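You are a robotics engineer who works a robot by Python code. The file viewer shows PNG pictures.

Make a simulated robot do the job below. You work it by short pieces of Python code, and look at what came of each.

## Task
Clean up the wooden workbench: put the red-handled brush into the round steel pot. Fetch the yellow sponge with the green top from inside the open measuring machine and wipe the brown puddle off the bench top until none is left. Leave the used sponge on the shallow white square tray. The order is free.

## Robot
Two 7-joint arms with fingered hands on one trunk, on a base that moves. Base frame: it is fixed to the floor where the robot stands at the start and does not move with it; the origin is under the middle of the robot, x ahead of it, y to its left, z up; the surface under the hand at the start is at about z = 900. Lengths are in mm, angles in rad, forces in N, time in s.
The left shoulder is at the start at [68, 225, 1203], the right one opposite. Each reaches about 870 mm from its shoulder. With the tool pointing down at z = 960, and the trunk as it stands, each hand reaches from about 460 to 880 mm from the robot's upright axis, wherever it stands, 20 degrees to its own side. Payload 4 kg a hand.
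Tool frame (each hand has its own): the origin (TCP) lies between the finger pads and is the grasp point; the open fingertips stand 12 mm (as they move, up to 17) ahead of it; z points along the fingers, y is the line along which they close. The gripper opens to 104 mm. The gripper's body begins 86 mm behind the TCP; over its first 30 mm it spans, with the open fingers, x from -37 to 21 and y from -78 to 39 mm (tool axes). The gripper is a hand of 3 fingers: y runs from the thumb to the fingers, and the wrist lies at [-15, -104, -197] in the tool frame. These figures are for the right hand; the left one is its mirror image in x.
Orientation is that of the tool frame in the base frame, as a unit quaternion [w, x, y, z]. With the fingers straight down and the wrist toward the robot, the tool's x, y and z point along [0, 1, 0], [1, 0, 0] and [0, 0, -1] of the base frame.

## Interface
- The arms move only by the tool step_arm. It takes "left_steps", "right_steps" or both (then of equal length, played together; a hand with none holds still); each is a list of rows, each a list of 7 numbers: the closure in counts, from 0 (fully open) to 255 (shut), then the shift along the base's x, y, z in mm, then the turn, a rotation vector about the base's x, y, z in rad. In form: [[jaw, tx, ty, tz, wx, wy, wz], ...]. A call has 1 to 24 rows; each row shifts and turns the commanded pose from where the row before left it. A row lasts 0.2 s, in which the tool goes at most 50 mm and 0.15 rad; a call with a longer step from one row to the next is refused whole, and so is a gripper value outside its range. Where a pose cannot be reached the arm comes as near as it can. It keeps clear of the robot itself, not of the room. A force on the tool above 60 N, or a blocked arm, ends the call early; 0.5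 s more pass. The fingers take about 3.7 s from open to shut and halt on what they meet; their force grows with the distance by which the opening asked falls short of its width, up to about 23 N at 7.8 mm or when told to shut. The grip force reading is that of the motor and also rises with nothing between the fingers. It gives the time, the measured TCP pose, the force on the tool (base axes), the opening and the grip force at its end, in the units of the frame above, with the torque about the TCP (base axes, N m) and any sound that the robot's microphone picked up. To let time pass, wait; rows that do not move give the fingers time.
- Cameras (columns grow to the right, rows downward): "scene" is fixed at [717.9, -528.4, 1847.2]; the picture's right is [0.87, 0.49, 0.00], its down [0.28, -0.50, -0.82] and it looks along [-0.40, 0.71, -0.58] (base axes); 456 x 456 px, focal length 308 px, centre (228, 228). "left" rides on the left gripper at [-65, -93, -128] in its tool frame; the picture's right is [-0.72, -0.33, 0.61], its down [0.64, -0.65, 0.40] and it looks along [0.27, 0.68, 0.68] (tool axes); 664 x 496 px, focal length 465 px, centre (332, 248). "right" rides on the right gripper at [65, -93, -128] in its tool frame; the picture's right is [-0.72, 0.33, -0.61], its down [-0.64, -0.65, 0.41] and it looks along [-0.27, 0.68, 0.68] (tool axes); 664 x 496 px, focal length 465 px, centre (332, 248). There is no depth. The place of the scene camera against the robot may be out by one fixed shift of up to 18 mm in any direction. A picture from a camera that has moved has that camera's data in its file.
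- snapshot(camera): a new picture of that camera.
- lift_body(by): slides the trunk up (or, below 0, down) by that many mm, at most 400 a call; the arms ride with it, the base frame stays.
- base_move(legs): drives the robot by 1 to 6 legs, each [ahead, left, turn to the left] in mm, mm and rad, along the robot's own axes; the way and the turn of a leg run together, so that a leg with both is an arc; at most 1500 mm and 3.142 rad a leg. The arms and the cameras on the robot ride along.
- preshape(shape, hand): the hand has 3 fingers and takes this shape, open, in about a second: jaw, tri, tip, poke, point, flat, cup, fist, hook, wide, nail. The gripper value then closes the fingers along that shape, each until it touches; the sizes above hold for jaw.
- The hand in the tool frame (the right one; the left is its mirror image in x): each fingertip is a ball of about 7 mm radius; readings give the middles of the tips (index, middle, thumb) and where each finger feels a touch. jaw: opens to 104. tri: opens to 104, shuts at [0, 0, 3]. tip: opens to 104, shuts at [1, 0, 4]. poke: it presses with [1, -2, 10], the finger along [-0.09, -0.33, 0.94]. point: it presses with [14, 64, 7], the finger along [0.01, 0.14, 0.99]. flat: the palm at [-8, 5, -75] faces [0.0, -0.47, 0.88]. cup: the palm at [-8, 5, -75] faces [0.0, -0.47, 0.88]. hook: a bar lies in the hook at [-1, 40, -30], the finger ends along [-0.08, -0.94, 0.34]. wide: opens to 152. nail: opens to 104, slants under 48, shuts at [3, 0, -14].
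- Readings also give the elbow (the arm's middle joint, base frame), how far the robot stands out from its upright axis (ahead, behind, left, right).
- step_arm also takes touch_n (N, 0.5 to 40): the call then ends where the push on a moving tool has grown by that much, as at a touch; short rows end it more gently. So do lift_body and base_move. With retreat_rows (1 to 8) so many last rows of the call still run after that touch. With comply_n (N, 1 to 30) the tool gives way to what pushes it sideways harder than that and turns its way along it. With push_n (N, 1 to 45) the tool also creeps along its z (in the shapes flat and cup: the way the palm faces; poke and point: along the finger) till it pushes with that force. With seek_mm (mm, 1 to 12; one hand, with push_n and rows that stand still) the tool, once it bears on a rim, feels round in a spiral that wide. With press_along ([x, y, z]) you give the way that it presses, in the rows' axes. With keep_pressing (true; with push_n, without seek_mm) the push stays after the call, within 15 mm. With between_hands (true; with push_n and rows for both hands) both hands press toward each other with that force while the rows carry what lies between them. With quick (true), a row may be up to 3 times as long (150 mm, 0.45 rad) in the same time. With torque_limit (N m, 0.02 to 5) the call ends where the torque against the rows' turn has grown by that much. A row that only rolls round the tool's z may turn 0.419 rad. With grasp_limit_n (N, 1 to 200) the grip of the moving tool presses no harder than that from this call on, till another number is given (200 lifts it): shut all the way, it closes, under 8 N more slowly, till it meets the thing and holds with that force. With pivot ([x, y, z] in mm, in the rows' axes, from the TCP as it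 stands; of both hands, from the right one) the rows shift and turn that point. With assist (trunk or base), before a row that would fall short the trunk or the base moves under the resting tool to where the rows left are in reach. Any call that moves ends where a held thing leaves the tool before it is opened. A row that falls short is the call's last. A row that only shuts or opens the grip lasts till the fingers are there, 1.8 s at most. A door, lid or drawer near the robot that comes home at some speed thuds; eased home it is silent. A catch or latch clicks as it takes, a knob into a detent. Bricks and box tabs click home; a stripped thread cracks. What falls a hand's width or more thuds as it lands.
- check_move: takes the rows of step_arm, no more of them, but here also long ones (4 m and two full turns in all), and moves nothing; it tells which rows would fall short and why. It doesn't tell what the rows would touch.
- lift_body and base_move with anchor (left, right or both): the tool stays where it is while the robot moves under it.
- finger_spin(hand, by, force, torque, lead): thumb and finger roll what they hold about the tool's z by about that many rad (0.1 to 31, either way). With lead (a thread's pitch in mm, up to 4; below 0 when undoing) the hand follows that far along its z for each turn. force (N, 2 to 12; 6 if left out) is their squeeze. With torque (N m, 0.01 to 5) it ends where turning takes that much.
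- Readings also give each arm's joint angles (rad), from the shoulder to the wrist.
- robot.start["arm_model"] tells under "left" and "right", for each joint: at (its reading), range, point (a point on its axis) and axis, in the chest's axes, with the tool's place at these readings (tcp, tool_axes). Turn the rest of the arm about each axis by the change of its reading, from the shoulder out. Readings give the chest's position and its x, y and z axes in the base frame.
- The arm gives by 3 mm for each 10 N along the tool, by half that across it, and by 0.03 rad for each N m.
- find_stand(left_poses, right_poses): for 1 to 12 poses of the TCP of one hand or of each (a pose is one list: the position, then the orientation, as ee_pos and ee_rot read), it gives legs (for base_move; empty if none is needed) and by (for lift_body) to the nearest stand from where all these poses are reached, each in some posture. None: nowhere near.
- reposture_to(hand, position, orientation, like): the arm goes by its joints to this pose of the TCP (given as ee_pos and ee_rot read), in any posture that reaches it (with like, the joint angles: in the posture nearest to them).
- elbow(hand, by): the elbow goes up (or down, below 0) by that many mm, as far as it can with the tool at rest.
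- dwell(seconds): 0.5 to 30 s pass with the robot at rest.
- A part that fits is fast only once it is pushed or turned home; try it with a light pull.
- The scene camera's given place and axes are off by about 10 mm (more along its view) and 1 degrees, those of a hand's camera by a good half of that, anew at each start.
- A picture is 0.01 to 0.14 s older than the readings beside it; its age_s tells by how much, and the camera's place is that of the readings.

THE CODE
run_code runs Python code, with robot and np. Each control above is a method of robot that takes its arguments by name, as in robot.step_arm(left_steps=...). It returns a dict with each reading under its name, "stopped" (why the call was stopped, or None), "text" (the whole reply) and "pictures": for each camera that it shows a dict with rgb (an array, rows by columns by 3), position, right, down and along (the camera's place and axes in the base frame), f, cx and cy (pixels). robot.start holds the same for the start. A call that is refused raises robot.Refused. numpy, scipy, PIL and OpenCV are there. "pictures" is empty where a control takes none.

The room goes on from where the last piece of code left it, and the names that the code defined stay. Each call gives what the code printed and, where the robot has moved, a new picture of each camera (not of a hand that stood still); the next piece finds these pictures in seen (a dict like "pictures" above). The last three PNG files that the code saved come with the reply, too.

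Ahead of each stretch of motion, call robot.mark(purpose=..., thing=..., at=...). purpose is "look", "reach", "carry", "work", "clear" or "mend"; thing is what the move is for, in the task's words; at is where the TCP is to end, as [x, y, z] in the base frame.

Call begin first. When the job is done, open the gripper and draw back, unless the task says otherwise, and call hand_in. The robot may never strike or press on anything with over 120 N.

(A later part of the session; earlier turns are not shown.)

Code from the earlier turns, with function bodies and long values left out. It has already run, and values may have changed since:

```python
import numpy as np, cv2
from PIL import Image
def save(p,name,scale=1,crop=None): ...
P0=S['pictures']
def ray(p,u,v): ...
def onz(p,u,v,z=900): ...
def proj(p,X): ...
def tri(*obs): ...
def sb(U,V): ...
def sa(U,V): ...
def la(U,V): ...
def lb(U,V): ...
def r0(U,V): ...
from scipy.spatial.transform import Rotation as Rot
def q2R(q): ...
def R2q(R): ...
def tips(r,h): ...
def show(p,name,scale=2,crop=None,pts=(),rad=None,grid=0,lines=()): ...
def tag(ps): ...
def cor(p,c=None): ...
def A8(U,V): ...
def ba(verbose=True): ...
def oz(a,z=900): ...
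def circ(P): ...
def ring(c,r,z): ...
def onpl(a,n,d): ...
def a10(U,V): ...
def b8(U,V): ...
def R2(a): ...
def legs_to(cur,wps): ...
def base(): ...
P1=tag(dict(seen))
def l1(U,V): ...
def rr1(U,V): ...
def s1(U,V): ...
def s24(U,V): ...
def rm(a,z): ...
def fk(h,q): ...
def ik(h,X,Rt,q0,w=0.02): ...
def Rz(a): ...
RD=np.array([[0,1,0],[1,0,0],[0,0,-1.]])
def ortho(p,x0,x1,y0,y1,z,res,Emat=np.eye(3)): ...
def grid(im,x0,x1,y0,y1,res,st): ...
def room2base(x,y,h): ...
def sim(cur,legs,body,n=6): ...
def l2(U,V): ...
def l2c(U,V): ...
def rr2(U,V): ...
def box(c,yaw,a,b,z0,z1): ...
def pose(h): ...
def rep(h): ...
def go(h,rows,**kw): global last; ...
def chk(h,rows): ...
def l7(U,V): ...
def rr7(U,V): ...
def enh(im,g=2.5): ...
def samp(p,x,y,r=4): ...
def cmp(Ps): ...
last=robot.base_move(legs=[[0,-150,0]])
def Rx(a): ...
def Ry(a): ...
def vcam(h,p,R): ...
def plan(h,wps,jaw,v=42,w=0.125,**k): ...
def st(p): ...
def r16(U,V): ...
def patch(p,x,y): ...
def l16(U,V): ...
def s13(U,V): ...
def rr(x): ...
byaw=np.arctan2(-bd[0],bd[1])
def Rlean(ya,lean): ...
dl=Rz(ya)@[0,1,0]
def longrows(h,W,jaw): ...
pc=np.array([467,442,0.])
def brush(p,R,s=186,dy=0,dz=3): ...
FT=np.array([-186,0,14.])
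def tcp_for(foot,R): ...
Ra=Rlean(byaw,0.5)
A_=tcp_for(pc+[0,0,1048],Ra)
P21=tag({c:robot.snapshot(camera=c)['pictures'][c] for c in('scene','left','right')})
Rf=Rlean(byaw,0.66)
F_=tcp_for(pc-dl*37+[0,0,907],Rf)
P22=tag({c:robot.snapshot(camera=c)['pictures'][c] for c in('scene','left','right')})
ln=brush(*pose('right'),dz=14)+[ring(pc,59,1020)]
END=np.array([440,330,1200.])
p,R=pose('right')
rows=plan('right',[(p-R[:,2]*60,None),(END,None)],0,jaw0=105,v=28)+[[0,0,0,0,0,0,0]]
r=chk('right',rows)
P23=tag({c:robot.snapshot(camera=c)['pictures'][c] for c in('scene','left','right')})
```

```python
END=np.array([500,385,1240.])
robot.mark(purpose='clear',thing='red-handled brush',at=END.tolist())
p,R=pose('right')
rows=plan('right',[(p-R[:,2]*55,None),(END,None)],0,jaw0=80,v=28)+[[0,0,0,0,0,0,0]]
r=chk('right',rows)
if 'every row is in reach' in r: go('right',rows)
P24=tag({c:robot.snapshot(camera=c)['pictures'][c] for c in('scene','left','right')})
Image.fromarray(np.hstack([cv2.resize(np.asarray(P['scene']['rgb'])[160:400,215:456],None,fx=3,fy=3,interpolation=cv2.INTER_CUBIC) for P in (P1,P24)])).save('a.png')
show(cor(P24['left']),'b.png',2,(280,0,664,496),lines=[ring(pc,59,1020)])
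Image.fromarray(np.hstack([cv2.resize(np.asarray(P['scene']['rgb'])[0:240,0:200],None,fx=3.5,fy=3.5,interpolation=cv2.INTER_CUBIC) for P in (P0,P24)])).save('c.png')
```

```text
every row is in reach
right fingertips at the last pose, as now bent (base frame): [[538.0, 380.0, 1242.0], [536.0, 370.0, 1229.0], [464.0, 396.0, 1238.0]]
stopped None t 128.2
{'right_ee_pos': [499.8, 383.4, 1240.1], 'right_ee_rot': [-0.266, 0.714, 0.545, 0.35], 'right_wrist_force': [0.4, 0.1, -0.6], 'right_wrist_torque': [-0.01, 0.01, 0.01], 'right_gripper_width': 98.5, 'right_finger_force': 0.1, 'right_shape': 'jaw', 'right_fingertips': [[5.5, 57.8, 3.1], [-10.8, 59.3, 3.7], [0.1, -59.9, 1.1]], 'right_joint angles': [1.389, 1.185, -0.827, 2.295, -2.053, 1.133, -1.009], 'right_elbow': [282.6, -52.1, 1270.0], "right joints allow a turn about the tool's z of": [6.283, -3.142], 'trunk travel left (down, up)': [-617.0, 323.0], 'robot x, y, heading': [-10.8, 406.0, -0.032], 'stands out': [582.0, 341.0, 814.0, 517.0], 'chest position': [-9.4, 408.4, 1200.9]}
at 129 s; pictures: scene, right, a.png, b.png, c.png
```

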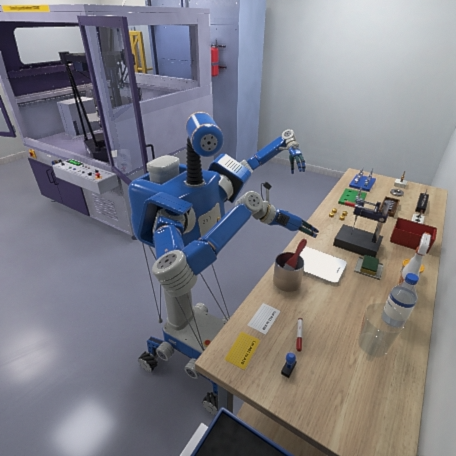

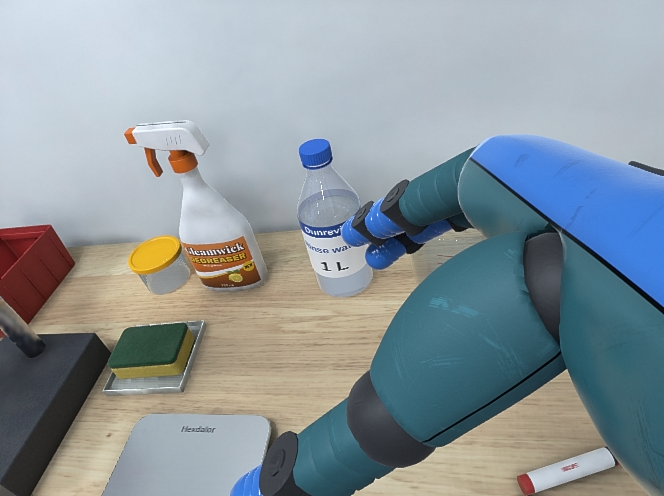

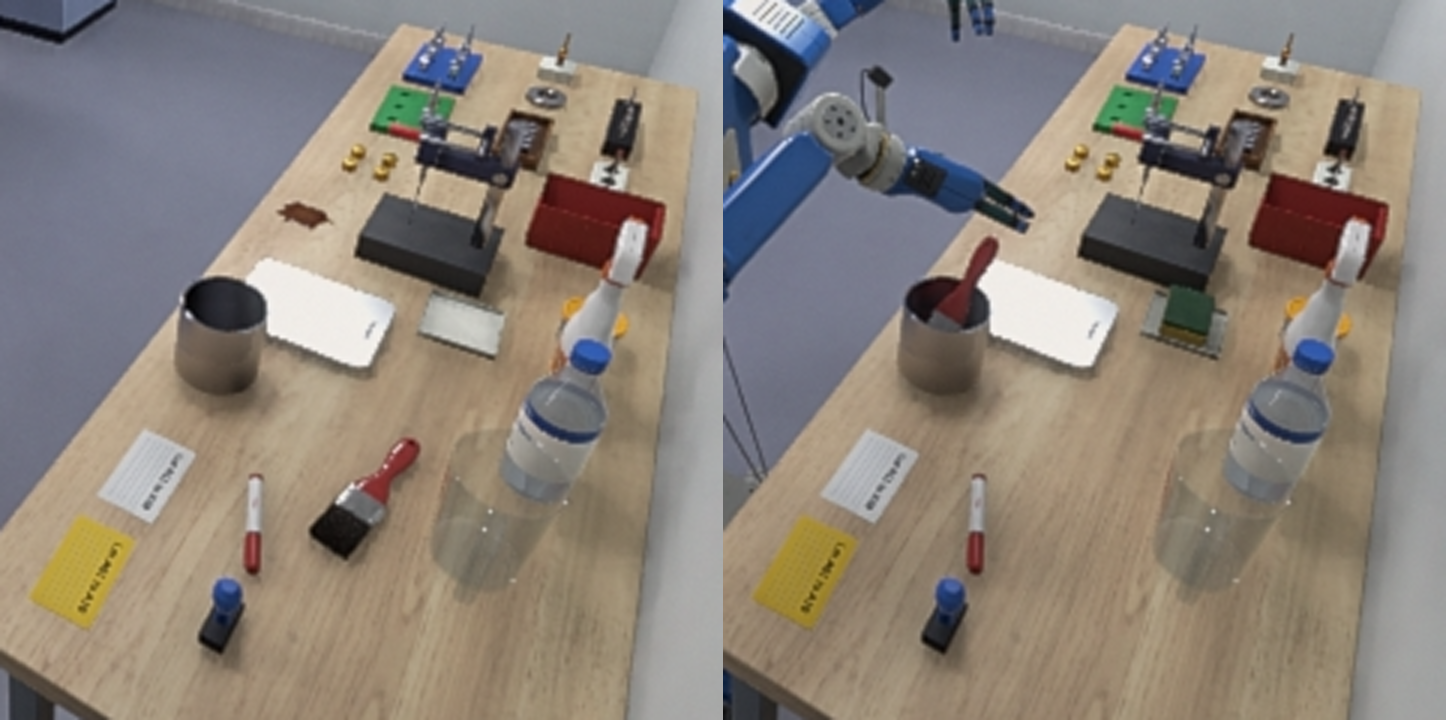

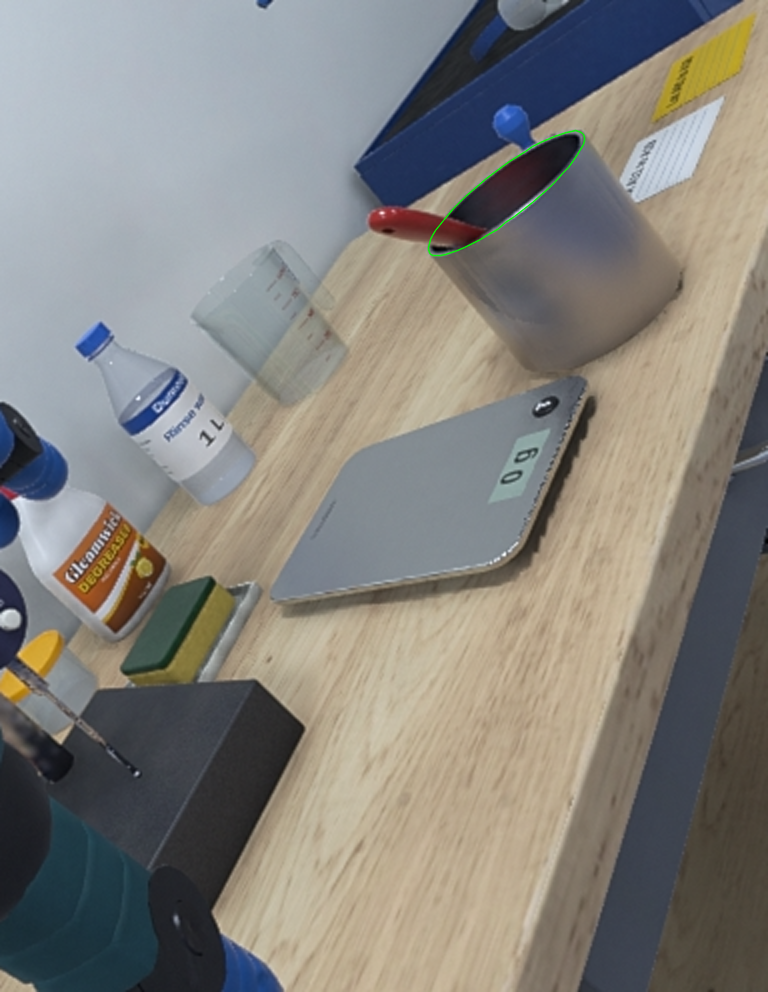

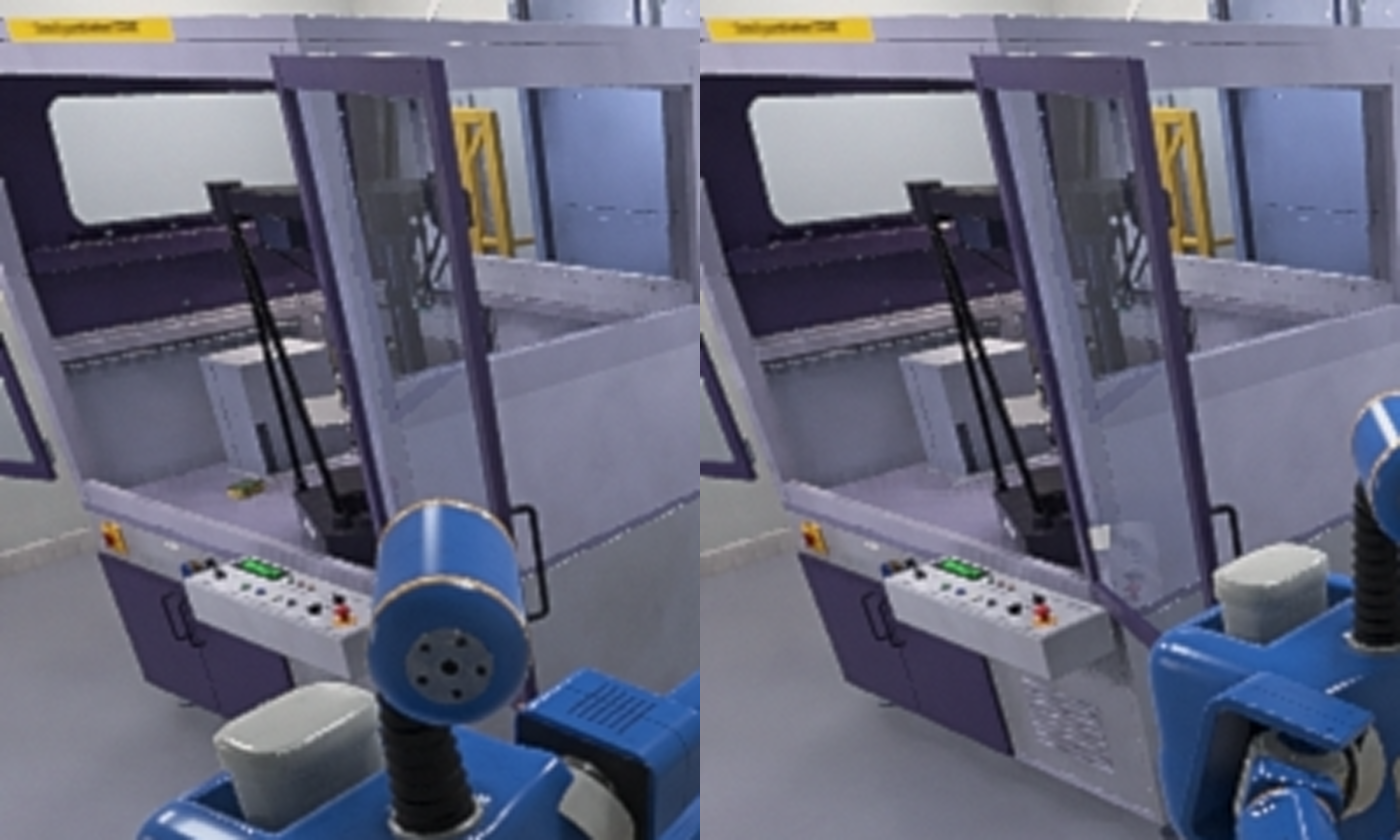

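Request:
hand_in()

```text
Handed in.
```

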